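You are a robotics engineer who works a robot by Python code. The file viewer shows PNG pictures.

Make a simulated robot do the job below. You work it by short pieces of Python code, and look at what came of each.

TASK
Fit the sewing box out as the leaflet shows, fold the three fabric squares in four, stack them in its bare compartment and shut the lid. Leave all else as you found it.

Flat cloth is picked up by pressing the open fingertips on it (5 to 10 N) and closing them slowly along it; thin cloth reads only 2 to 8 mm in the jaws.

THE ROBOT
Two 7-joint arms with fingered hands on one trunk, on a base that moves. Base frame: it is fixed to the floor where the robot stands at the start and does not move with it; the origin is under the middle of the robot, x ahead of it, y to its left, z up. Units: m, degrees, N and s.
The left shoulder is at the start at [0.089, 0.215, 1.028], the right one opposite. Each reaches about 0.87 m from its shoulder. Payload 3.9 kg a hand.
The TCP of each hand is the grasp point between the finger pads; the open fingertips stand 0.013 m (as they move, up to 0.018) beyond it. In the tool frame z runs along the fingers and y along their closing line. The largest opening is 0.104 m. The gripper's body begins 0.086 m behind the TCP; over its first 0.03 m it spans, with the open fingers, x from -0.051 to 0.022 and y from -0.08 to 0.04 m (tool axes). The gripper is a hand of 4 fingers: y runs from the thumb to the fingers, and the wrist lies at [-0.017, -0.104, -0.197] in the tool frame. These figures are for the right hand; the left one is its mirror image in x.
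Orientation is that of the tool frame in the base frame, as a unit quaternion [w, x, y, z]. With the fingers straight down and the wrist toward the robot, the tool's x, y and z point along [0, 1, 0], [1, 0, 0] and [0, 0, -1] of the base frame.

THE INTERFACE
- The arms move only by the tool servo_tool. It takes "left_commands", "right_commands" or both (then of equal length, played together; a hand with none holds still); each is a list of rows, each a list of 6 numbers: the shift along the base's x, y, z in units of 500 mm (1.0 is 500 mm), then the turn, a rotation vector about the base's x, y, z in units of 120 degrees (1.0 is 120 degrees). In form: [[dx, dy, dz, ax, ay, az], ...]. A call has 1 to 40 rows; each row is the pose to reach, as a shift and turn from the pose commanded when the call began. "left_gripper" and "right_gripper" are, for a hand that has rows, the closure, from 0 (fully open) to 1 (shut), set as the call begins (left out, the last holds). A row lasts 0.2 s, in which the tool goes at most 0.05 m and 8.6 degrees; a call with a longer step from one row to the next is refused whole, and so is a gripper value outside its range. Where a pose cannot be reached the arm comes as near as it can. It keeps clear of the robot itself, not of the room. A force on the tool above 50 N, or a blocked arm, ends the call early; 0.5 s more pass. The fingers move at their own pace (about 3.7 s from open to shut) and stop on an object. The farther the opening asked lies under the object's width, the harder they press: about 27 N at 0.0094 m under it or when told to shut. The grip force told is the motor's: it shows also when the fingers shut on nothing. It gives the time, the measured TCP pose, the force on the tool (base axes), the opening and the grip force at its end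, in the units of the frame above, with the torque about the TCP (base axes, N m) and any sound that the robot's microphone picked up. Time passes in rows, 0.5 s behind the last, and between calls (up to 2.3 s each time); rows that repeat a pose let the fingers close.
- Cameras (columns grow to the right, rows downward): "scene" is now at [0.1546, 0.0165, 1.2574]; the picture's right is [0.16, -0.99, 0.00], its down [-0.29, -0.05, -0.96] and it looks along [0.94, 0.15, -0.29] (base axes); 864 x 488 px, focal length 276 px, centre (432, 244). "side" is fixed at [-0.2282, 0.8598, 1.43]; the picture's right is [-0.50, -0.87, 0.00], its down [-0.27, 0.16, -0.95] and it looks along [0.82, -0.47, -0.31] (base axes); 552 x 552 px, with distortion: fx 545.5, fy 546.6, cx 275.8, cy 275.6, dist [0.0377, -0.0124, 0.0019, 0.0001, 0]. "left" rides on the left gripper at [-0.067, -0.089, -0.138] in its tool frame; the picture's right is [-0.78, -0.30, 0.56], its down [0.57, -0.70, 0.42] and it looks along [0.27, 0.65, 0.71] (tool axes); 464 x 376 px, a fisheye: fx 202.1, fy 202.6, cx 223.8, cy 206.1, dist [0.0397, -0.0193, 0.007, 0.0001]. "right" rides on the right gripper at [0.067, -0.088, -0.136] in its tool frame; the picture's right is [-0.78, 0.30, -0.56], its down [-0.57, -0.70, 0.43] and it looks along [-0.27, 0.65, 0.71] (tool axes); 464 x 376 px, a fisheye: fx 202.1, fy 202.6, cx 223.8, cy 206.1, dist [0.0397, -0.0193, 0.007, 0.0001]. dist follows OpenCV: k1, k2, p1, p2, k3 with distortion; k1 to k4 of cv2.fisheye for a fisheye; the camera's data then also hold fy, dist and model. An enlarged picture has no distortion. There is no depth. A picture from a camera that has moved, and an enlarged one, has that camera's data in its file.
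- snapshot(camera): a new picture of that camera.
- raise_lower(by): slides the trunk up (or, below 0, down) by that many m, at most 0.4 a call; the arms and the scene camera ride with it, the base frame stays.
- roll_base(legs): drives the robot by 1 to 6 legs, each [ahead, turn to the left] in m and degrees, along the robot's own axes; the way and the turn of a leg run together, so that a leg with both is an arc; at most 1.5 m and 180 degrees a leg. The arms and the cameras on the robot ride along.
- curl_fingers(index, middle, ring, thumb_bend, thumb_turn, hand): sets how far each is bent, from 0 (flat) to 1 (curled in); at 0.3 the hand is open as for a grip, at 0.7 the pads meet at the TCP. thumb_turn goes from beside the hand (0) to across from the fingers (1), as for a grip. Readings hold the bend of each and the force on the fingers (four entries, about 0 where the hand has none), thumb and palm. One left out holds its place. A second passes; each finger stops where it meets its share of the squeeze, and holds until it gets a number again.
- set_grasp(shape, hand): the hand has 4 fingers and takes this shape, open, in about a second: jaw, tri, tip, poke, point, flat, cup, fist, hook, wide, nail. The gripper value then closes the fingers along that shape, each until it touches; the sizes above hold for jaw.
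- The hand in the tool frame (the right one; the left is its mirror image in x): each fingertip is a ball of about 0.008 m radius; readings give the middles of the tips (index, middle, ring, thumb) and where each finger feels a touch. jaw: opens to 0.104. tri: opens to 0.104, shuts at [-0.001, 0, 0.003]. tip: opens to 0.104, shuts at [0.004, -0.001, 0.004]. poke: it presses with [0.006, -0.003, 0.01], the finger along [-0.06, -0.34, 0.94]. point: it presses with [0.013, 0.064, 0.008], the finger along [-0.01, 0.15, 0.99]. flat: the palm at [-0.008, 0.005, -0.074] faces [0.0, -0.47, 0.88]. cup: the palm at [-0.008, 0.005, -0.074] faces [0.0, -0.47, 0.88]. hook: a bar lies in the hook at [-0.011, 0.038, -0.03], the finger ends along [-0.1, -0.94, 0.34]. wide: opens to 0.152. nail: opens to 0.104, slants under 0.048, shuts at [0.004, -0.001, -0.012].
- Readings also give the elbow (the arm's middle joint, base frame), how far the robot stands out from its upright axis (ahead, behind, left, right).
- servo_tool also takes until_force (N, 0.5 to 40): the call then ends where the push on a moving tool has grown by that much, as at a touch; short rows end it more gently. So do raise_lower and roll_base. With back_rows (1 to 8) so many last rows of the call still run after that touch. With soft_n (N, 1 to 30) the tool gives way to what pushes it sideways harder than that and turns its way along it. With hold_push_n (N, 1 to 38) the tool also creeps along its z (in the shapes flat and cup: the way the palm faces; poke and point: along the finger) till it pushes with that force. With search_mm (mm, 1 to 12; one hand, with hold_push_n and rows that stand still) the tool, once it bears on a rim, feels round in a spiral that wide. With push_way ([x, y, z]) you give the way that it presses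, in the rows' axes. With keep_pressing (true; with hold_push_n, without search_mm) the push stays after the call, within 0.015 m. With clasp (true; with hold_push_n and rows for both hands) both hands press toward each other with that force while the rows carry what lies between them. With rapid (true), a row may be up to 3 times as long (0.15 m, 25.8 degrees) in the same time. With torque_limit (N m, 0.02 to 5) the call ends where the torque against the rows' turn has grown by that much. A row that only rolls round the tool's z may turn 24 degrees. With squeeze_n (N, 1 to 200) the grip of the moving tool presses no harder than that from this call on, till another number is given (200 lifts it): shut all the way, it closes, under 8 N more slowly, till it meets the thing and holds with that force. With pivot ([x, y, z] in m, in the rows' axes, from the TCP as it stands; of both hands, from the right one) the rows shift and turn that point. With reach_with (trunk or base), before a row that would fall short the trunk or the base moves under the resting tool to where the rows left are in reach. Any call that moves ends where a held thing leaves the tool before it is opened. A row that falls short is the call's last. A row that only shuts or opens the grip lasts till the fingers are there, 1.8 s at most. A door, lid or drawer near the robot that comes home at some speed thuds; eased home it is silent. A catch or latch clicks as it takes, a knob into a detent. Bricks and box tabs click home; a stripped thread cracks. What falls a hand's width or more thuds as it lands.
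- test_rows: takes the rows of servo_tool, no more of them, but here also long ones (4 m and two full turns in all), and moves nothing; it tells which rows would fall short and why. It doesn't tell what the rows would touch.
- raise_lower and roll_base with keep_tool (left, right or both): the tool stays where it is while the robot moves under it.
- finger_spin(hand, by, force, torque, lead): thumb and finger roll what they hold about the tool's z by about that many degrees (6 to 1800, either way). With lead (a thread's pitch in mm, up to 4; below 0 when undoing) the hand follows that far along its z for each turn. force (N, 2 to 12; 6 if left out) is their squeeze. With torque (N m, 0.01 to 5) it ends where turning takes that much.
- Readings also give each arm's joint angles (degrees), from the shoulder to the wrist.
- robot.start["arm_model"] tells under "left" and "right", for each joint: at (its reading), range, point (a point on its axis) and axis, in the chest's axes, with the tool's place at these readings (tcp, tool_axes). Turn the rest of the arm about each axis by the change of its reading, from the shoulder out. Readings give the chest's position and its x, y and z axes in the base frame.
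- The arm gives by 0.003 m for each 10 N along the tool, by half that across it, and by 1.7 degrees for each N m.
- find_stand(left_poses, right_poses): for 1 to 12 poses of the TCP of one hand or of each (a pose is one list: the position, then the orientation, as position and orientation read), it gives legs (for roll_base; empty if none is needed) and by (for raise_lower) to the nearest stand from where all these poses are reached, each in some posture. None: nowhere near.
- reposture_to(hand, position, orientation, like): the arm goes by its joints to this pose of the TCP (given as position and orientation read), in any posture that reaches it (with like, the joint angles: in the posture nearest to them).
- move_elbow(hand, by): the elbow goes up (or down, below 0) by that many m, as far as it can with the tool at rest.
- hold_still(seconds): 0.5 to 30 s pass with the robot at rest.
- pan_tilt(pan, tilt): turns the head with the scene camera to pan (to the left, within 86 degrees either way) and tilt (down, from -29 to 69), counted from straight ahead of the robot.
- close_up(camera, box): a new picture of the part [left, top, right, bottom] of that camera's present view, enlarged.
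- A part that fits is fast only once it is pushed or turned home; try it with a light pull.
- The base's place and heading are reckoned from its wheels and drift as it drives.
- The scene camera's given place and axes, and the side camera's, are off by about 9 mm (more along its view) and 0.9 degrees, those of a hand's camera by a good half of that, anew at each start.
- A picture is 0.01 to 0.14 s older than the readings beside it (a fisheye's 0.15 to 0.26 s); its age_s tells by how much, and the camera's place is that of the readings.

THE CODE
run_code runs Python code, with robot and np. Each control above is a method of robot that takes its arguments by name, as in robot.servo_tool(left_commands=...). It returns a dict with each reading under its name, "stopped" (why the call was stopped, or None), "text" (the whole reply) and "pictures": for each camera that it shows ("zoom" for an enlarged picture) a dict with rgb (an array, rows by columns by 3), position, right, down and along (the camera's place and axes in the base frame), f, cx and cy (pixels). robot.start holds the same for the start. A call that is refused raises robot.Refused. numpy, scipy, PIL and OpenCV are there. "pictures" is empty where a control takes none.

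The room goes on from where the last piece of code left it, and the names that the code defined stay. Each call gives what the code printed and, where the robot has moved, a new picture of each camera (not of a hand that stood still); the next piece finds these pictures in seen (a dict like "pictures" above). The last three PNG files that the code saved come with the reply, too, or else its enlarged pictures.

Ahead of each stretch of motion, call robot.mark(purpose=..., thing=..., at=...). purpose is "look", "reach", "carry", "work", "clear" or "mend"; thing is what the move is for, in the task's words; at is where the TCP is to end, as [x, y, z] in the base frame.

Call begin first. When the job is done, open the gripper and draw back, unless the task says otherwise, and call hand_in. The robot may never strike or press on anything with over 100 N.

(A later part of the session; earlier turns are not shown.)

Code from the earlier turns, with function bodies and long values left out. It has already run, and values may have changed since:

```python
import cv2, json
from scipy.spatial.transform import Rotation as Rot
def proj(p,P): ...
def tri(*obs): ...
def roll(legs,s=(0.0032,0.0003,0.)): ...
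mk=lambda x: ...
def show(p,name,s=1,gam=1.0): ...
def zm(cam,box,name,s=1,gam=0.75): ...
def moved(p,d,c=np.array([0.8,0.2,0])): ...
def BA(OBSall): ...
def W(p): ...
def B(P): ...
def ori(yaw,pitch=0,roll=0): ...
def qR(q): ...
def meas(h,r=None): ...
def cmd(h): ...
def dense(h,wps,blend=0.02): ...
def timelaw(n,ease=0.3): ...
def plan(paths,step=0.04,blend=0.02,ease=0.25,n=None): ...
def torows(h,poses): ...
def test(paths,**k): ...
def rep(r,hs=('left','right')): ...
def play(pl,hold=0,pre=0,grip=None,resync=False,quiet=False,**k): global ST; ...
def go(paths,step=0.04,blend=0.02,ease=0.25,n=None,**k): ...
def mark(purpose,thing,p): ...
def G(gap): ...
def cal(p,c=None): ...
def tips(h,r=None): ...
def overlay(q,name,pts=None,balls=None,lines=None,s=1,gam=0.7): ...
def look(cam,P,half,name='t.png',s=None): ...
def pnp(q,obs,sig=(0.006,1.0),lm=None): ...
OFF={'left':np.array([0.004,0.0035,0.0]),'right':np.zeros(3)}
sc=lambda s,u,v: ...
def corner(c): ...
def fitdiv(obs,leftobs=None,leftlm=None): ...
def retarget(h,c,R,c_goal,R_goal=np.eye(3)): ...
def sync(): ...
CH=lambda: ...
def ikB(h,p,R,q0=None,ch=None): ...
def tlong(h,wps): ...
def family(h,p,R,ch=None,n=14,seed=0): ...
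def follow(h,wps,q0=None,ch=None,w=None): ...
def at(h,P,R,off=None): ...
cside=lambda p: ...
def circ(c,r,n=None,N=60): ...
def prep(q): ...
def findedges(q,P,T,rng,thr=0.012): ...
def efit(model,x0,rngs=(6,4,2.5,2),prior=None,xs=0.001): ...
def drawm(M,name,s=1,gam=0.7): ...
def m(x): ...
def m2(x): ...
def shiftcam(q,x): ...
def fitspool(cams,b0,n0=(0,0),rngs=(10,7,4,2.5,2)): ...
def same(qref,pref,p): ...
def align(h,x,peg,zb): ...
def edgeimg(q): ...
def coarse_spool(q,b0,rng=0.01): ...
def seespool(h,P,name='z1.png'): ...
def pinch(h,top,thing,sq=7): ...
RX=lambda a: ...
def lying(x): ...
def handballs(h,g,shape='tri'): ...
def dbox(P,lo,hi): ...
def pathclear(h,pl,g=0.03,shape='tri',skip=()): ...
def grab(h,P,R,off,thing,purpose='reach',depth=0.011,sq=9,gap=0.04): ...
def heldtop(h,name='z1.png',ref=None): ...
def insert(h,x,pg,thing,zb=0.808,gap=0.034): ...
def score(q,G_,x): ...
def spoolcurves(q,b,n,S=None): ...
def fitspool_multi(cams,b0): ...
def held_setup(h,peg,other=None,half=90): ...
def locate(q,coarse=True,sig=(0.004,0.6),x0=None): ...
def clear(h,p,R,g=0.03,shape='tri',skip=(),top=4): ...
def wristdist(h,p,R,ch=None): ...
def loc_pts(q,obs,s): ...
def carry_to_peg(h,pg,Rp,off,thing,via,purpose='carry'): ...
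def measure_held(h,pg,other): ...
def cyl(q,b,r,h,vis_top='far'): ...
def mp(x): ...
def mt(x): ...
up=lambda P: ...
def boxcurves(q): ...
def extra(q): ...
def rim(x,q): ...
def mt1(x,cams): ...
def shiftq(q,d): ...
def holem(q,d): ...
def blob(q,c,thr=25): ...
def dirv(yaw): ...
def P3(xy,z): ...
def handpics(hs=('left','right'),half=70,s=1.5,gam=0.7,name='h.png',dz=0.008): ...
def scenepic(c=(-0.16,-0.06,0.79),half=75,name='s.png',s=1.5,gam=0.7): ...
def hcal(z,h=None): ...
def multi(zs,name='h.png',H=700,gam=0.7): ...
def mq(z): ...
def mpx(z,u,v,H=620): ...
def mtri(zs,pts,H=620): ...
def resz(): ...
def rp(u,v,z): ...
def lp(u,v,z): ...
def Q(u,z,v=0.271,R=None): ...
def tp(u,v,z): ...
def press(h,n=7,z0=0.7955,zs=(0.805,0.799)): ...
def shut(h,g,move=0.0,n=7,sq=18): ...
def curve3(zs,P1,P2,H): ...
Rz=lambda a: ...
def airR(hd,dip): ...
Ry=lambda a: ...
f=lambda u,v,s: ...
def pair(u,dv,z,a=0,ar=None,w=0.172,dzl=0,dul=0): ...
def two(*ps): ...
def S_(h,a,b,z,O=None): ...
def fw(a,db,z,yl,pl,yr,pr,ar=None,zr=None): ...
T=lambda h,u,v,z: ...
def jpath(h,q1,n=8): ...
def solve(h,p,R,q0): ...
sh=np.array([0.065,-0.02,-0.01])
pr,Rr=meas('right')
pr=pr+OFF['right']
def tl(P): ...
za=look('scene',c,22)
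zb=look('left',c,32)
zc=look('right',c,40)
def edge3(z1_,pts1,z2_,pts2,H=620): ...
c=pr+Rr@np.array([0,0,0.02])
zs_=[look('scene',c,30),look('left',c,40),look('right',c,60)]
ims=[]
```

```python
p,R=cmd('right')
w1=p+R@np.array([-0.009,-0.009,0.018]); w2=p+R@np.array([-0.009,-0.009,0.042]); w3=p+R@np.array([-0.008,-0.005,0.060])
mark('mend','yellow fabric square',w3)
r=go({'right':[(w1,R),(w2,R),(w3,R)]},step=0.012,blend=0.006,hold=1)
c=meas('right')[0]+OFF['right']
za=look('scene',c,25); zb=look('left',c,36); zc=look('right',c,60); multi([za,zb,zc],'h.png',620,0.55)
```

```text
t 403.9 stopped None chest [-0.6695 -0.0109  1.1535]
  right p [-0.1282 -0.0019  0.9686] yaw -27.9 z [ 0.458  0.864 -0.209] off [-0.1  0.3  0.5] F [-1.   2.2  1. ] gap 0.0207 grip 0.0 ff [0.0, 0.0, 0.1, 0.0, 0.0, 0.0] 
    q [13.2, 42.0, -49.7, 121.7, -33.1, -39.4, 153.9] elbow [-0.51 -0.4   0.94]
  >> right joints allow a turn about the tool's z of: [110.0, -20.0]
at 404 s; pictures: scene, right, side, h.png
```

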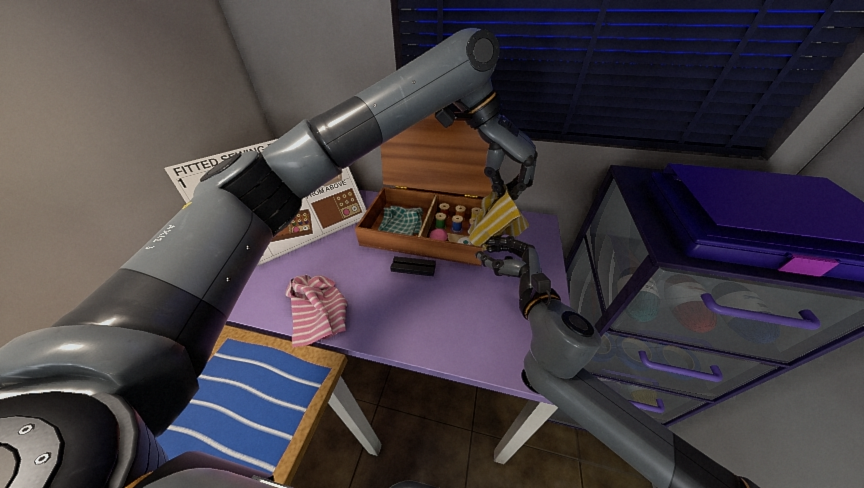

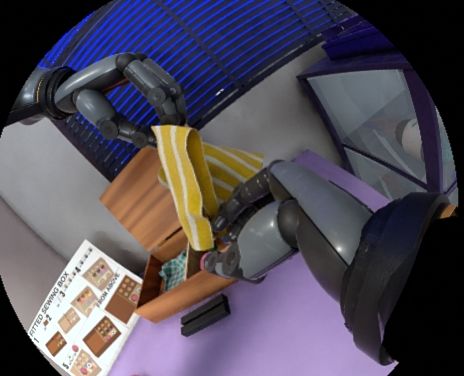

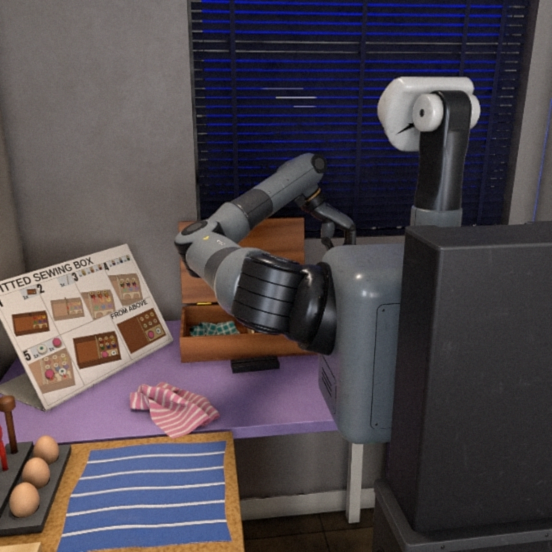

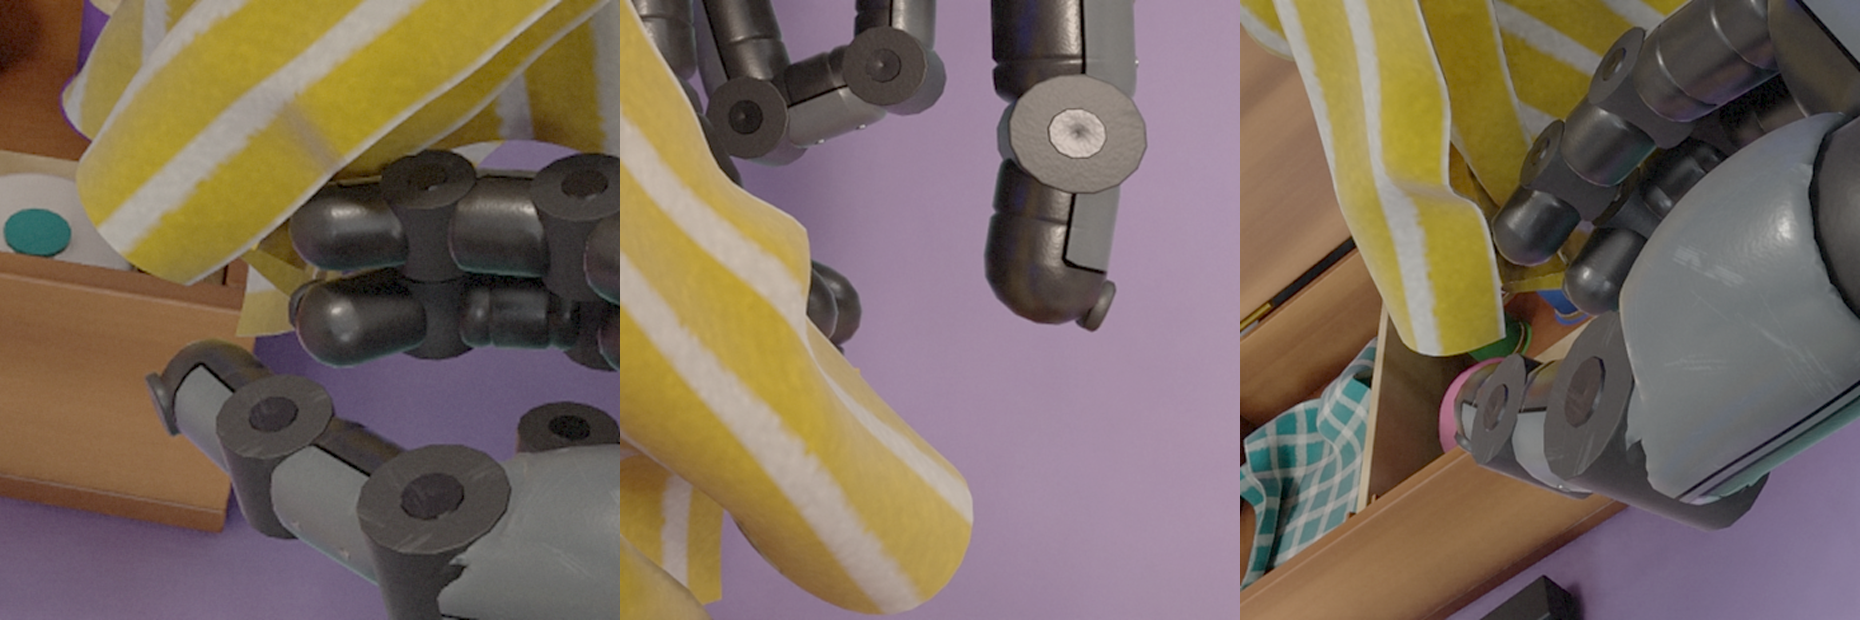

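```python
pr,Rr=meas('right'); pr=pr+OFF['right']+Rr@np.array([0,-0.002,0.004])
print('A',[ (P,e,tl(P)) for P,e in [mtri([za,zb,zc],[(187,284),(858,368),(1505,335)]),mtri([za,zb,zc],[(187,284),(858,368),None])]])
for n,pts in dict(kink=[(338,168),(805,232),(1450,188)],stripe=[(108,243),(905,610),(1427,355)],stripe2=[(108,243),(965,510),None]).items():
    P,e=mtri([za,zb,zc],pts); print(n,P,e,tl(P))
zc=look('right',c+Rr@np.array([0,0.01,0.01]),30); za=look('scene',c+Rr@np.array([0,0.01,0.01]),12); multi([za,zc],'h.png',800,0.45)
```

```text
A [(array([-0.1175,  0.0102,  0.9647]), array([5.2, 7.6, 2.5]), array([0.0005, 0.0024, 0.0144])), (array([-0.1161,  0.009 ,  0.9634]), array([6.3, 6.3]), array([-0.0009,  0.0042,  0.0142]))]
kink [-0.1237 -0.0061  0.9994] [1.8 1.  1.3] [ 0.0307  0.0046 -0.0098]
stripe [-0.1005  0.0339  0.9584] [6.5 4.2 5.7] [0.0003 0.0063 0.0439]
stripe2 [-0.1135  0.0284  0.9643] [0.4 0.4] [ 0.0038 -0.0026  0.032 ]
at 404 s; pictures: h.png
```

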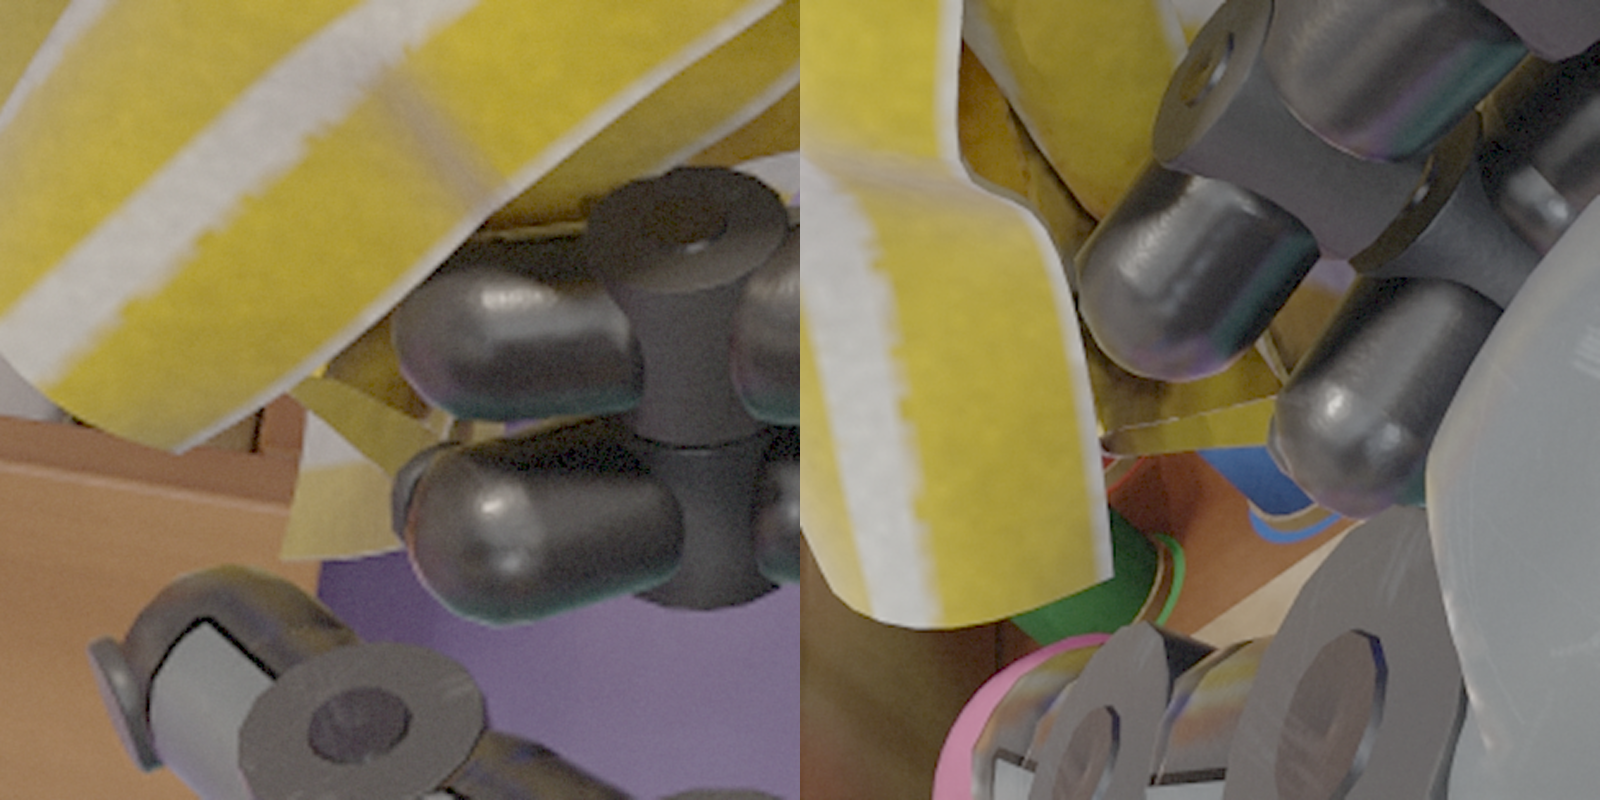

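```python
for n,pts in dict(A=[(180,452),(1112,577)],kink=[(505,195),(965,175)],stripe=[(20,365),(905,625)]).items():
    P,e=mtri([za,zc],pts,800); print(n,P,e,tl(P))
p,R=cmd('right'); w3=p+R@np.array([0.017,-0.002,0.016])
mark('mend','yellow fabric square',w3)
r=go({'right':[(w3,R)]},step=0.008,hold=1,quiet=True)
c=meas('right')[0]+OFF['right']
za=look('scene',c,18); zb=look('left',c,36); zc=look('right',c,45); multi([za,zb,zc],'h.png',620,0.55)
```

```text
A [-0.1171  0.0142  0.962 ] [0.9 0.9] [-0.0014  0.0008  0.0185]
kink [-0.1267 -0.0067  1.0011] [0.5 0.5] [ 0.032   0.0022 -0.012 ]
stripe [-0.1198  0.0273  0.9711] [0.9 0.9] [ 0.0097 -0.0077  0.0267]
at 406 s; pictures: scene, right, side, h.png
```

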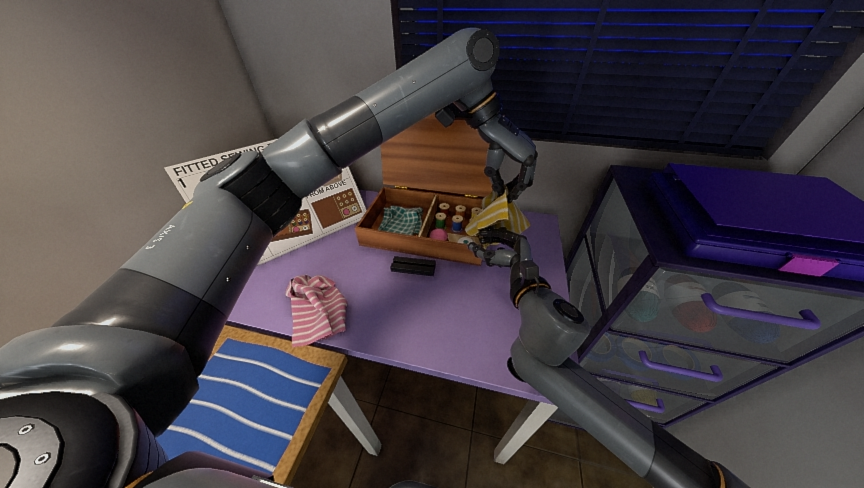

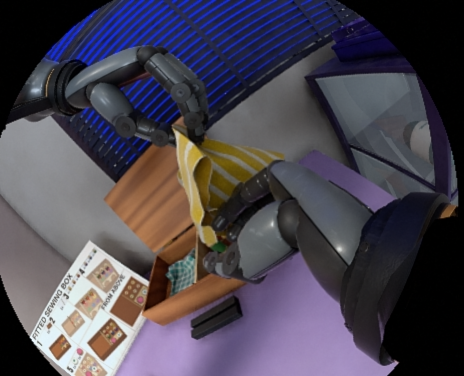

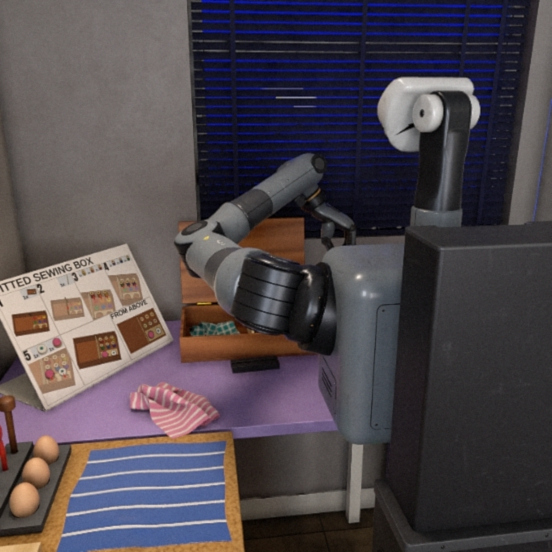

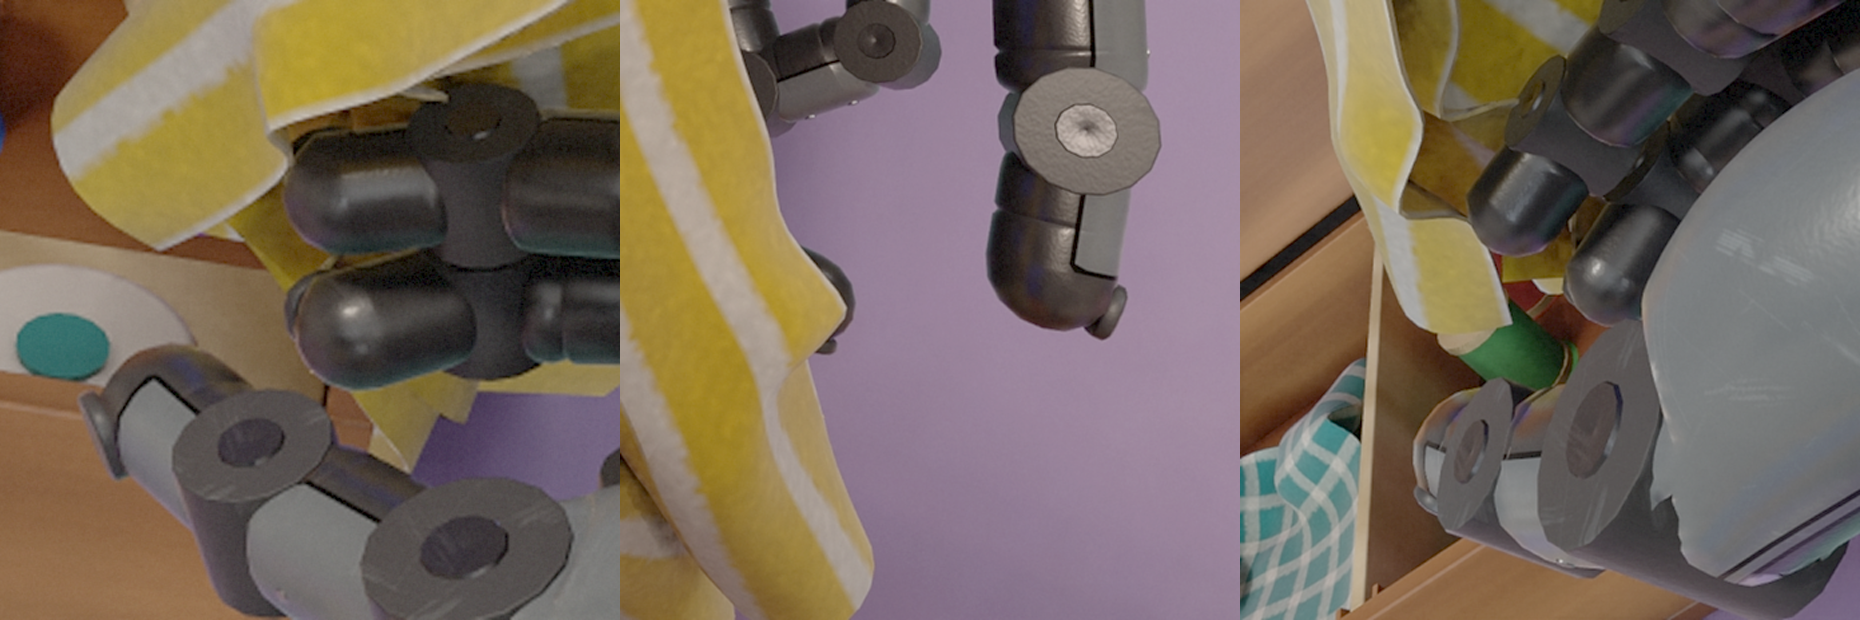

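```python
offR=OFF['right']+Rr@np.array([0,-0.002,0.004])
Ra2=airR(30,12); w3=np.array([-0.120,-0.003,0.972])-offR
print(tlong('right',[(w3,Ra2)]))
mark('mend','yellow fabric square',w3)
r=go({'right':[(w3,Ra2)]},step=0.022,hold=2)
c=meas('right')[0]+OFF['right']
za=look('scene',c,20); zb=look('left',c,36); zc=look('right',c,45); multi([za,zb,zc],'h.png',620,0.55)
```

```text
every row is in reach
t 408.4 stopped None chest [-0.6694 -0.0108  1.1533]
  right p [-0.122  -0.0031  0.9736] yaw -60.0 z [ 0.846  0.49  -0.211] off [0.  0.6 0.3] F [-1.3  2.4  0.4] gap 0.0207 grip 0.0 ff [0.0, 0.0, 0.0, 0.0, 0.0, 0.1] 
    q [12.1, 16.0, -53.6, 112.4, -55.2, -74.2, 153.7] elbow [-0.51 -0.28  0.88]
  >> left_mean force: [-0.35, -0.06, -0.22]
  >> right_mean force: [-0.27, 2.77, 0.5]
  >> right joints allow a turn about the tool's z of: [50.0, -270.0]
at 409 s; pictures: scene, right, side, h.png
```

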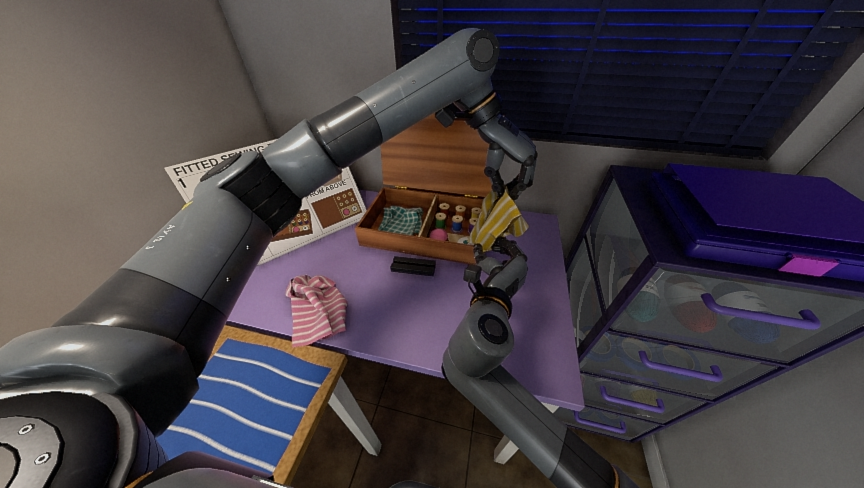

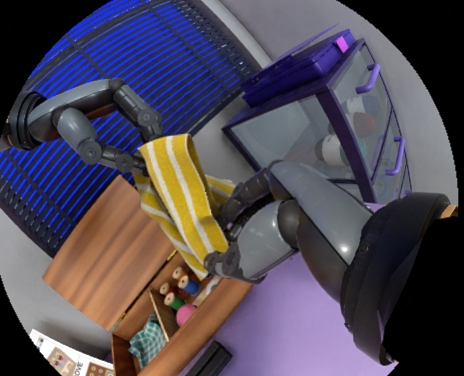

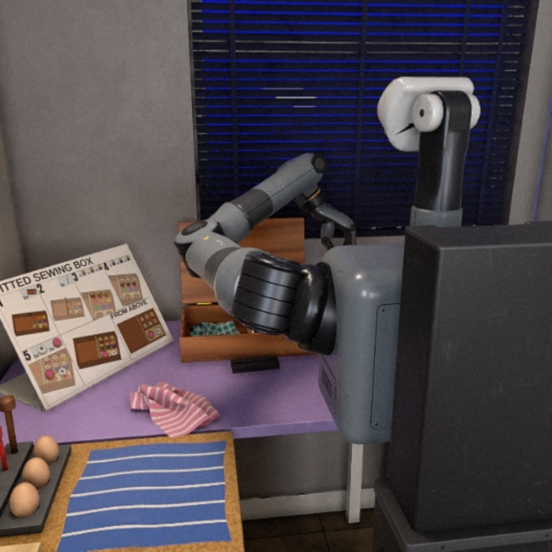

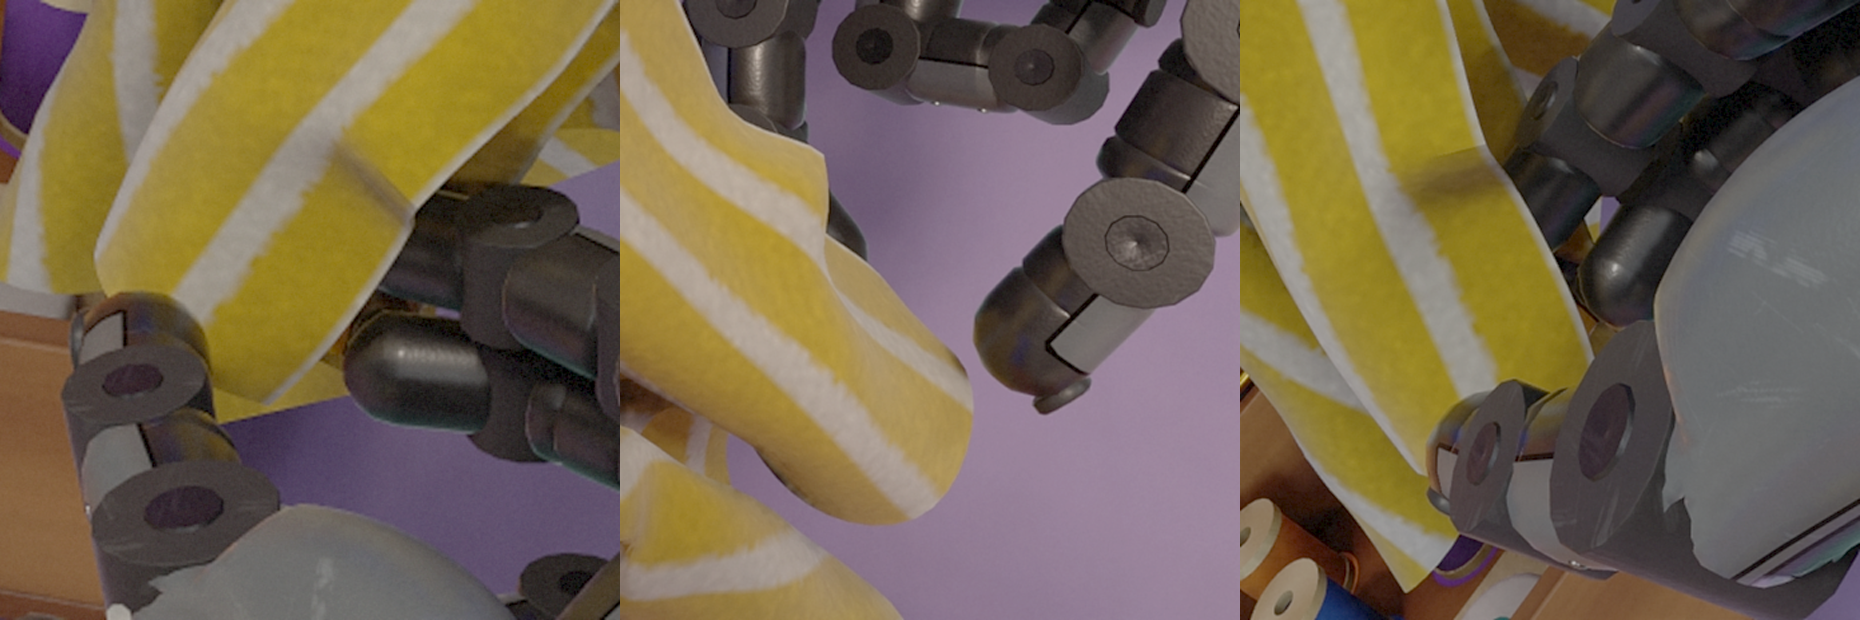

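```python
p,R=cmd('right'); d=R@np.array([0.002,-0.005,0.006])
mark('mend','yellow fabric square',p+d)
r=play({'right':[(p+d*a,R) for a in (0.4,0.8,1,1,1,1)]},grip={'right':1},squeeze_n=18)
c=meas('right')[0]+OFF['right']
za=look('scene',c,20); zb=look('left',c,36); zc=look('right',c,45); multi([za,zb,zc],'h.png',620,0.55)
```

```text
t 410.8 stopped None chest [-0.6694 -0.0108  1.1533]
  right p [-0.119   0.0039  0.9739] yaw -59.9 z [ 0.845  0.491 -0.211] off [ 0.1  0.1 -0.1] F [-0.6  2.7  0.4] gap 0.0 grip 18.6 ff [0.1, 0.1, 0.0, 0.0, 0.1, 0.1] 
    q [13.0, 14.7, -53.8, 111.1, -55.3, -74.4, 153.6] elbow [-0.51 -0.28  0.88]
  >> left_mean force: [-0.35, -0.05, -0.21]
  >> right_mean force: [-0.35, 2.82, 0.41]
  >> right joints allow a turn about the tool's z of: [50.0, -270.0]
at 412 s; pictures: scene, right, side, h.png
```

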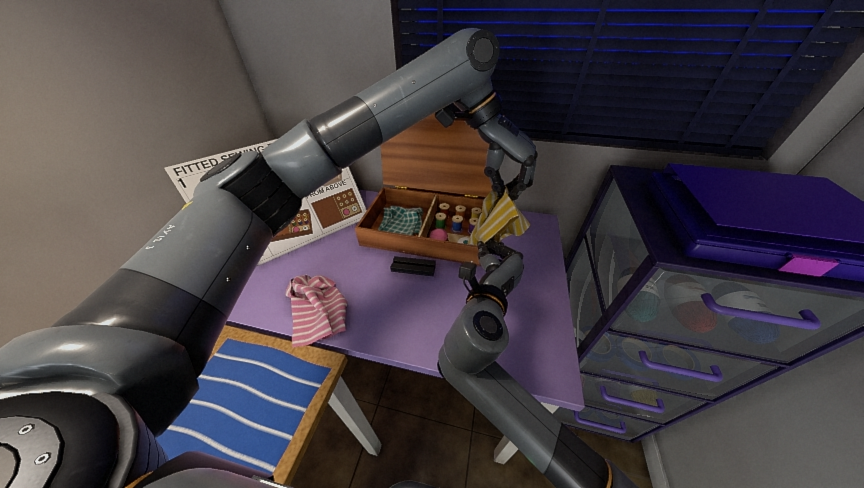

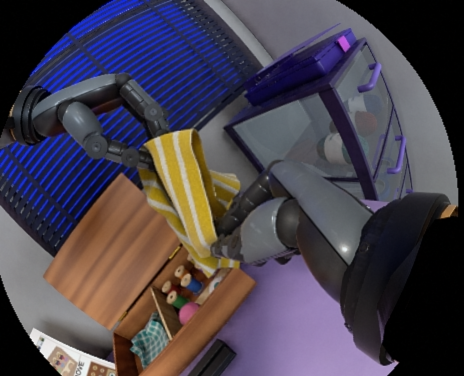

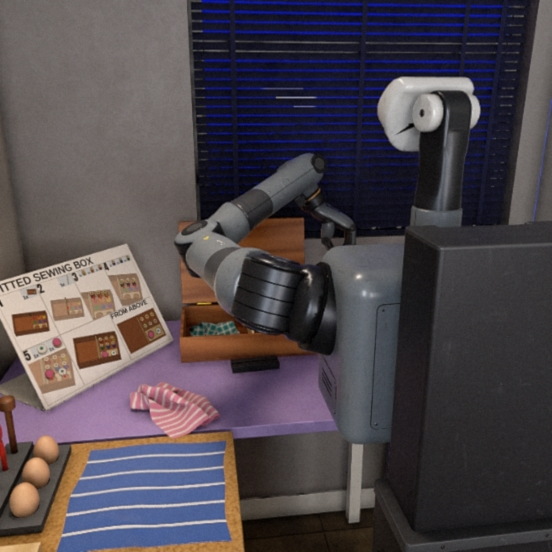

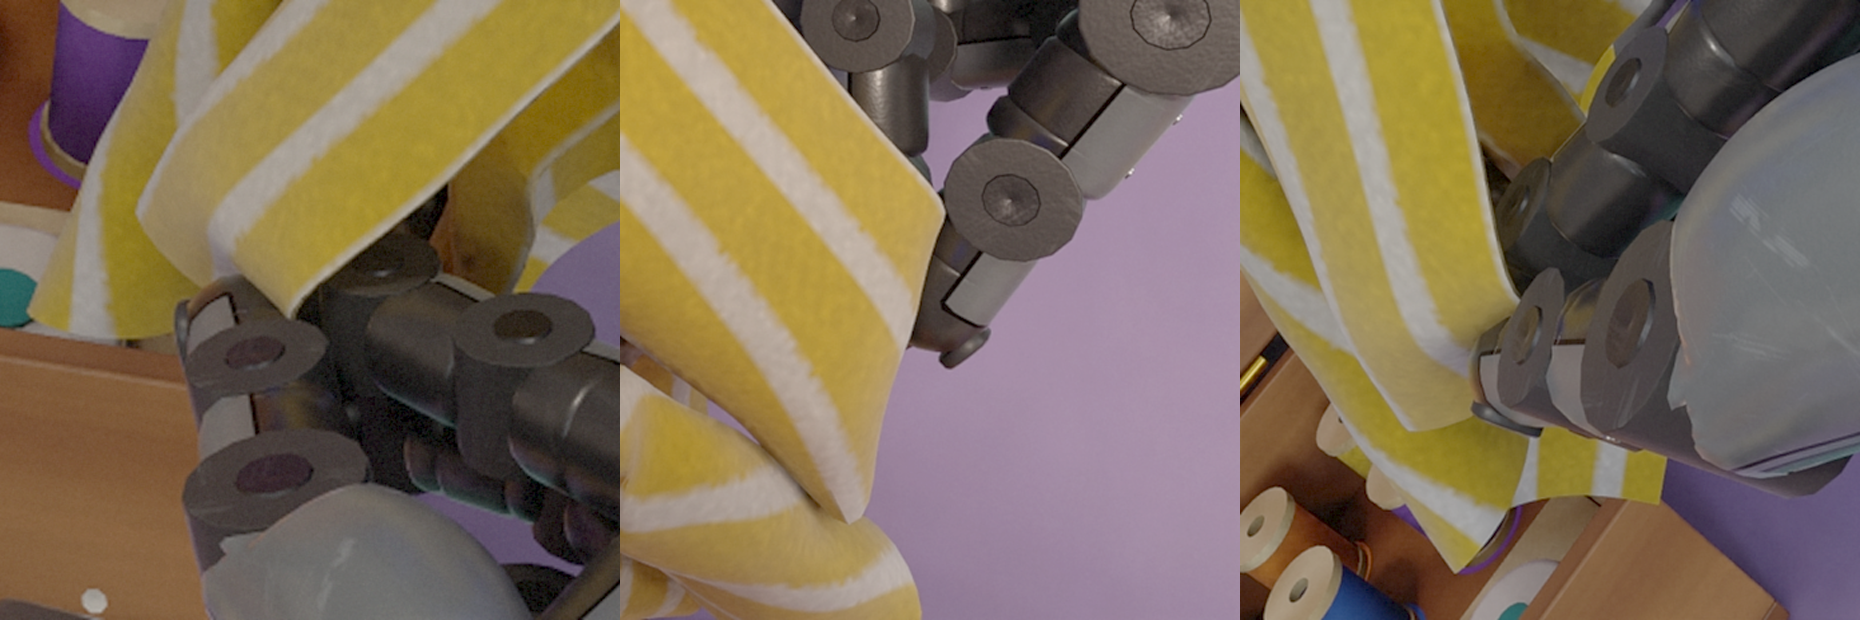

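```python
def airL(hd,dip):
    z=np.cos(np.radians(dip))*dirv(hd)-[0,0,np.sin(np.radians(dip))]; y=dirv(hd+90); return np.stack([np.cross(y,z),y,z],1)
def slerp(A,B_,a): return Rot.from_rotvec(a*Rot.from_matrix(B_@A.T).as_rotvec()).as_matrix()@A
def handgap(pl,gl=0.02,gr=0.0,sl='jaw',sr='tri'):
    out=[]
    for (p1,R1),(p2,R2_) in zip(pl['left'],pl['right']):
        C1,r1=handballs('left',gl,sl); C2,r2=handballs('right',gr,sr); P1=p1+C1@R1.T; P2=p2+C2@R2_.T
        out.append((round(float((np.linalg.norm(P1[:,None]-P2[None],axis=2)-r1[:,None]-r2[None]).min()),3),round(float(np.linalg.norm(p1-p2)),3)))
    return out
Rup=Ry(8)@ori(5); R0r=cmd('right')[1]
pa={'right':[(np.array([-0.145,-0.055,1.015]),slerp(R0r,Rup,0.45))],'left':[(np.array([-0.11,0.035,1.055]),ori(-80,22))]}
print(handgap(plan(pa,step=0.025))); follow('right',pa['right']+[(np.array([-0.14,-0.085,1.15]),Rup)])
Rl=airL(-55,20)
follow('left',pa['left']+[(np.array([-0.15,0.09,1.03]),slerp(ori(-80,22),Rl,0.4)),(np.array([-0.19,0.08,0.96]),Rl)])
print(wristdist('right',np.array([-0.14,-0.085,1.15]),Rup),wristdist('left',np.array([-0.19,0.08,0.96]),Rl))
family('left',np.array([-0.14,0.0,0.93]),Rl)
```

```text
[(0.063, 0.102), (0.06, 0.099), (0.055, 0.095), (0.051, 0.09), (0.047, 0.086), (0.045, 0.084), (0.044, 0.083), (0.045, 0.084), (0.046, 0.087), (0.049, 0.09), (0.053, 0.095), (0.057, 0.1), (0.06, 0.103), (0.061, 0.105)]
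    [-0.12  0.    0.98] [ 13.  15. -54. 112. -54. -74. 152.] 0.0 elbow [-0.51 -0.28  0.88]
    [-0.13 -0.01  0.99] [ 14.  21. -51. 122. -42. -75. 136.] 0.0 elbow [-0.5  -0.31  0.89]
    [-0.14 -0.04  1.  ] [ 18.  30. -45. 134. -18. -81. 113.] 0.0 elbow [-0.48 -0.35  0.91]
    [-0.14 -0.06  1.04] [ 28.  35. -35. 139.   9. -93.  93.] 0.0 elbow [-0.43 -0.37  0.95]
    [-0.14 -0.07  1.08] [  44.   35.  -26.  133.   34. -108.   77.] 0.0 elbow [-0.37 -0.35  1.01]
    [-0.14 -0.08  1.13] [  62.   43.  -28.  123.   59. -113.   69.] 0.0 elbow [-0.33 -0.36  1.1 ]
    [-0.14 -0.08  1.15] [  70.   47.  -32.  118.   68. -113.   65.] 0.0 elbow [-0.32 -0.37  1.14]
    [-0.08 -0.02  1.06] [ 79.  39. -47.  82. 106. -82. -38.] 0.0 elbow [-0.31  0.3   1.16]
    [-0.09 -0.    1.06] [ 71.  46. -44.  92. 107. -75. -34.] 0.0 elbow [-0.33  0.35  1.14]
    [-0.11  0.04  1.05] [ 54.  58. -34. 108. 110. -58. -29.] 0.0 elbow [-0.39  0.42  1.1 ]
    [-0.13  0.06  1.04] [ 41.  68. -29. 119. 110. -42. -16.] 0.0 elbow [-0.45  0.46  1.1 ]
    [-0.15  0.08  1.03] [ 28.  79. -28. 129. 107. -22.   2.] 0.0 elbow [-0.5   0.49  1.12]
    [-0.16  0.09  1.02] [  6.  66. -19. 136.  60. -21.  45.] 0.0 elbow [-0.56  0.47  1.03]
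    [-0.17  0.08  0.99] [ -7.  40. -18. 140.  30. -34.  62.] 0.0 elbow [-0.61  0.39  0.93]
    [-0.18  0.08  0.98] [-17.  19. -23. 141.   8. -41.  72.] 0.0 elbow [-0.67  0.29  0.88]
    [-0.19  0.08  0.96] [-23.   7. -28. 141.  -5. -43.  78.] 0.0 elbow [-0.7   0.23  0.88]
    [-0.19  0.08  0.96] [-24.   4. -29. 141.  -8. -43.  79.] 0.0 elbow [-0.7   0.21  0.88]
0.42016887555807225 0.24649277846013004
     [-12.   2. -36. 122. -25. -39.  97.] elbow [-0.64  0.21  0.87]
     [ -4.  18. -41. 122. -30. -43. 119.] elbow [-0.6   0.28  0.87]
     [-22. -19. -33. 123. -16. -38.  66.] elbow [-0.67  0.1   0.89]
     [ 16.  43. -57. 122. -33. -52. 153.] elbow [-0.51  0.39  0.94]
     [  66.   60. -105.  124.  -28.  -66. -165.] elbow [-0.38  0.41  1.12]
     [  98.   49. -136.  125.  -21.  -73. -139.] elbow [-0.33  0.33  1.23]
     [  98.   49. -136.  125.  -21.  -73. -139.] elbow [-0.33  0.33  1.23]
at 412 s; pictures: none, as the robot has not moved
```

```python
Rup=ori(5,8)
pa={'right':[(np.array([-0.13,-0.06,1.02]),slerp(R0r,Rup,0.45))],'left':[(np.array([-0.10,0.03,1.055]),ori(-80,22))]}
mark('mend','yellow fabric square',[-0.10,-0.09,1.13])
r=go(pa,step=0.03,quiet=True); print(r['right_grasp_force'],r['left_grasp_force'],r['stopped'])
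Rl=airL(-60,20); Rl1=slerp(ori(-80,22),Rl,0.3)
pa={'right':[(np.array([-0.115,-0.08,1.07]),slerp(R0r,Rup,0.75)),(np.array([-0.10,-0.09,1.13]),Rup)],'left':[(np.array([-0.105,0.055,1.06]),ori(-78,26)),(np.array([-0.115,0.12,1.03]),Rl1)]}
r=go(pa,step=0.028,pre=2,hold=3,grip={'left':G(0.03)})
c=meas('right')[0]+[0.0,0.02,-0.17]
za=look('scene',c,85); zb=look('left',c,110); zc=look('right',c,90); multi([za,zb,zc],'h.png',620,0.6)
```

```text
18.1 18.3 None
t 419.5 stopped None chest [-0.6694 -0.0107  1.153 ]
  right p [-0.0995 -0.0897  1.1298] yaw 4.9 z [ 0.14   0.015 -0.99 ] off [ 0.5  0.3 -0.2] F [-0.4  0.1 -0.2] gap 0.0 grip 17.8 ff [0.1, 0.0, 0.1, 0.0, 0.0, 0.0] 
    q [59.7, 44.8, -31.9, 122.8, 44.3, -104.1, 58.8] elbow [-0.34 -0.37  1.09]
  left p [-0.1153  0.1199  1.03  ] yaw -44.5 z [ 0.047 -0.622 -0.782] off [-0.3 -0.1  0. ] F [ 0.  -0.5 -0.1] gap 0.0308 grip 0.2 ff [0.0, 0.1, 0.0, 0.0, 0.1, 0.0] 
    q [30.4, 72.8, -22.6, 116.1, 120.1, -38.6, -18.2] elbow [-0.49  0.48  1.1 ]
  >> left_mean force: [-0.19, -0.35, -0.14]
  >> right_mean force: [-0.25, 0.45, -0.22]
  >> left joints allow a turn about the tool's z of: [170.0, -20.0]
  >> right joints allow a turn about the tool's z of: [140.0, -220.0]
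at 422 s; pictures: scene, right, left, side, h.png
```

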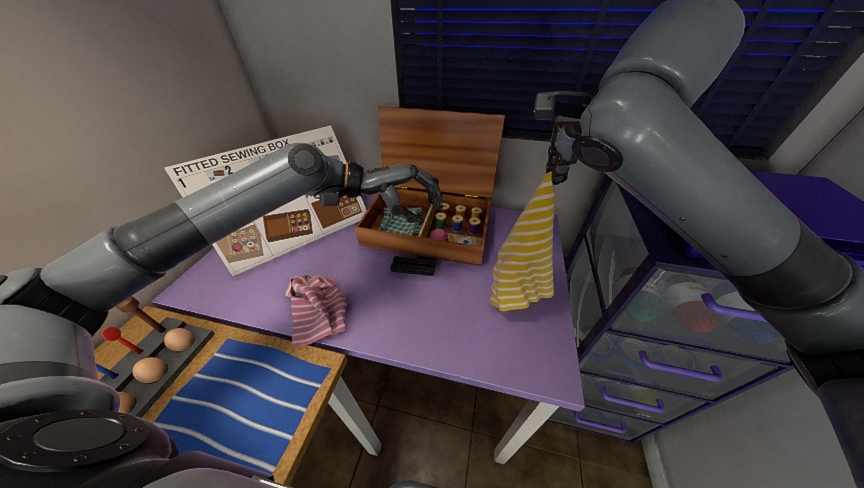

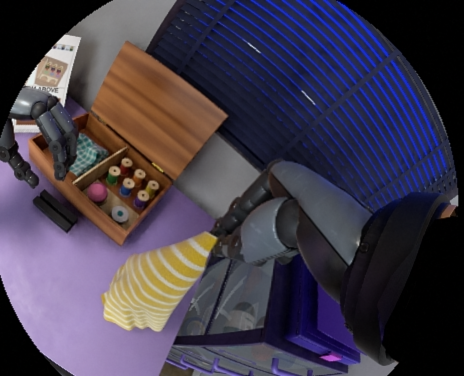

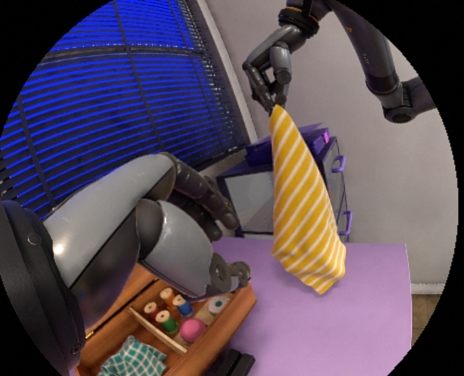

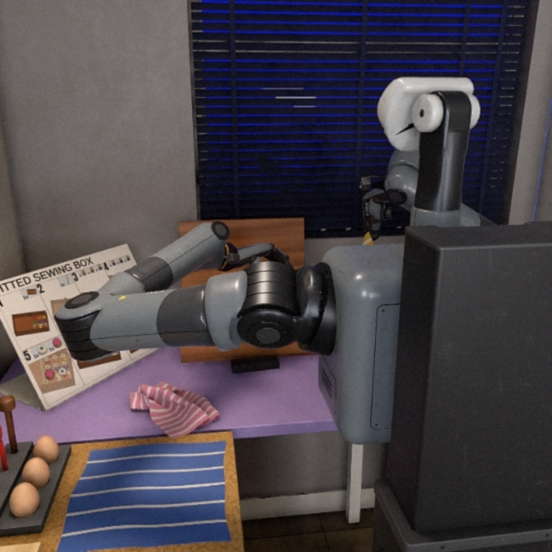

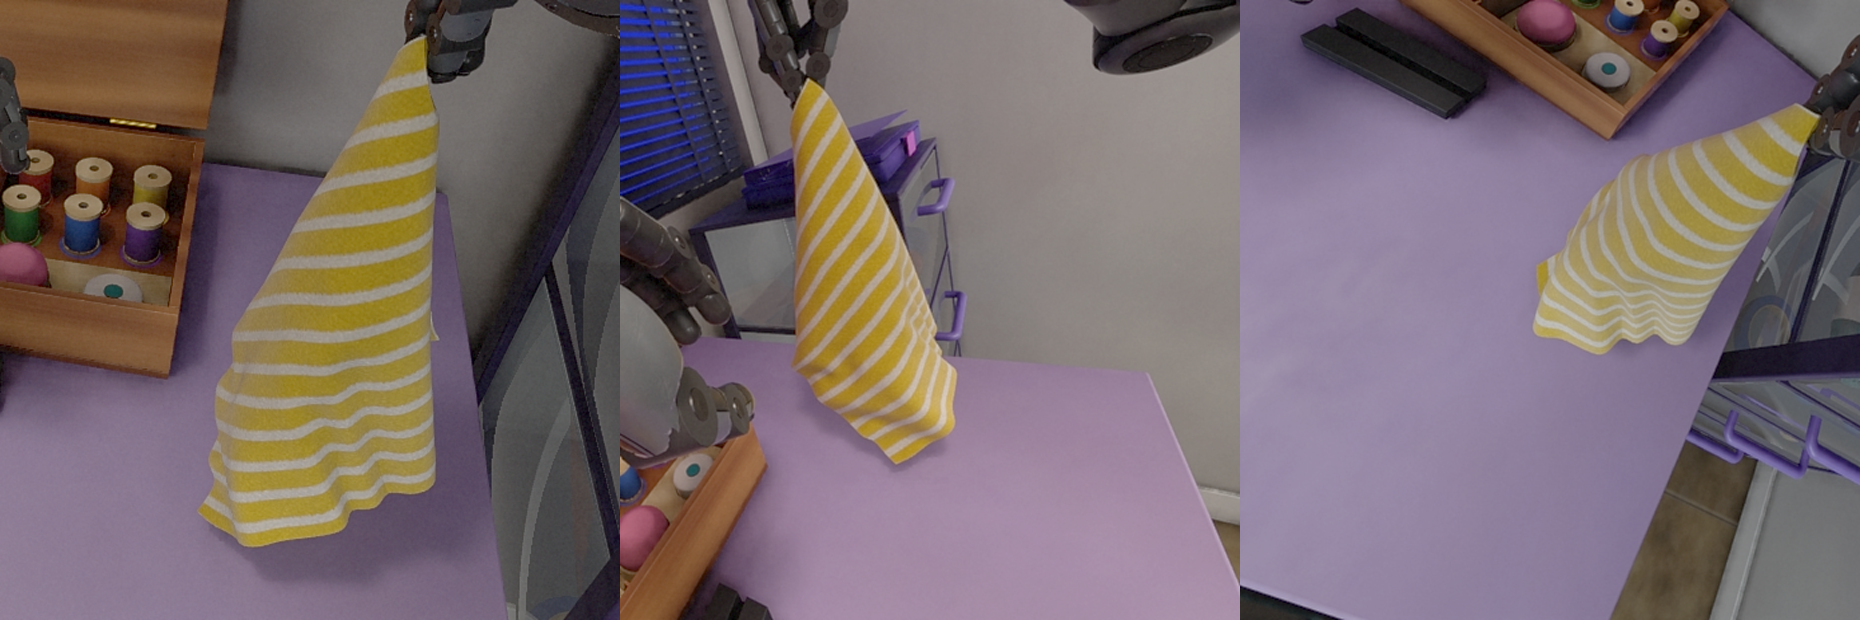

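```python
c=meas('right')[0]+[0.0,0.02,-0.22]
za=look('scene',c,60); zb=look('left',c,75); zc=look('right',c,62); multi([za,zb,zc],'h.png',620,0.6)
c=meas('right')[0]+[0.0,0.0,-0.03]
zd=look('scene',c,25); ze=look('left',c,25); zf=look('right',c,60); multi([zd,ze,zf],'g.png',620,0.6)
```

```text
at 422 s; pictures: h.png, g.png
```

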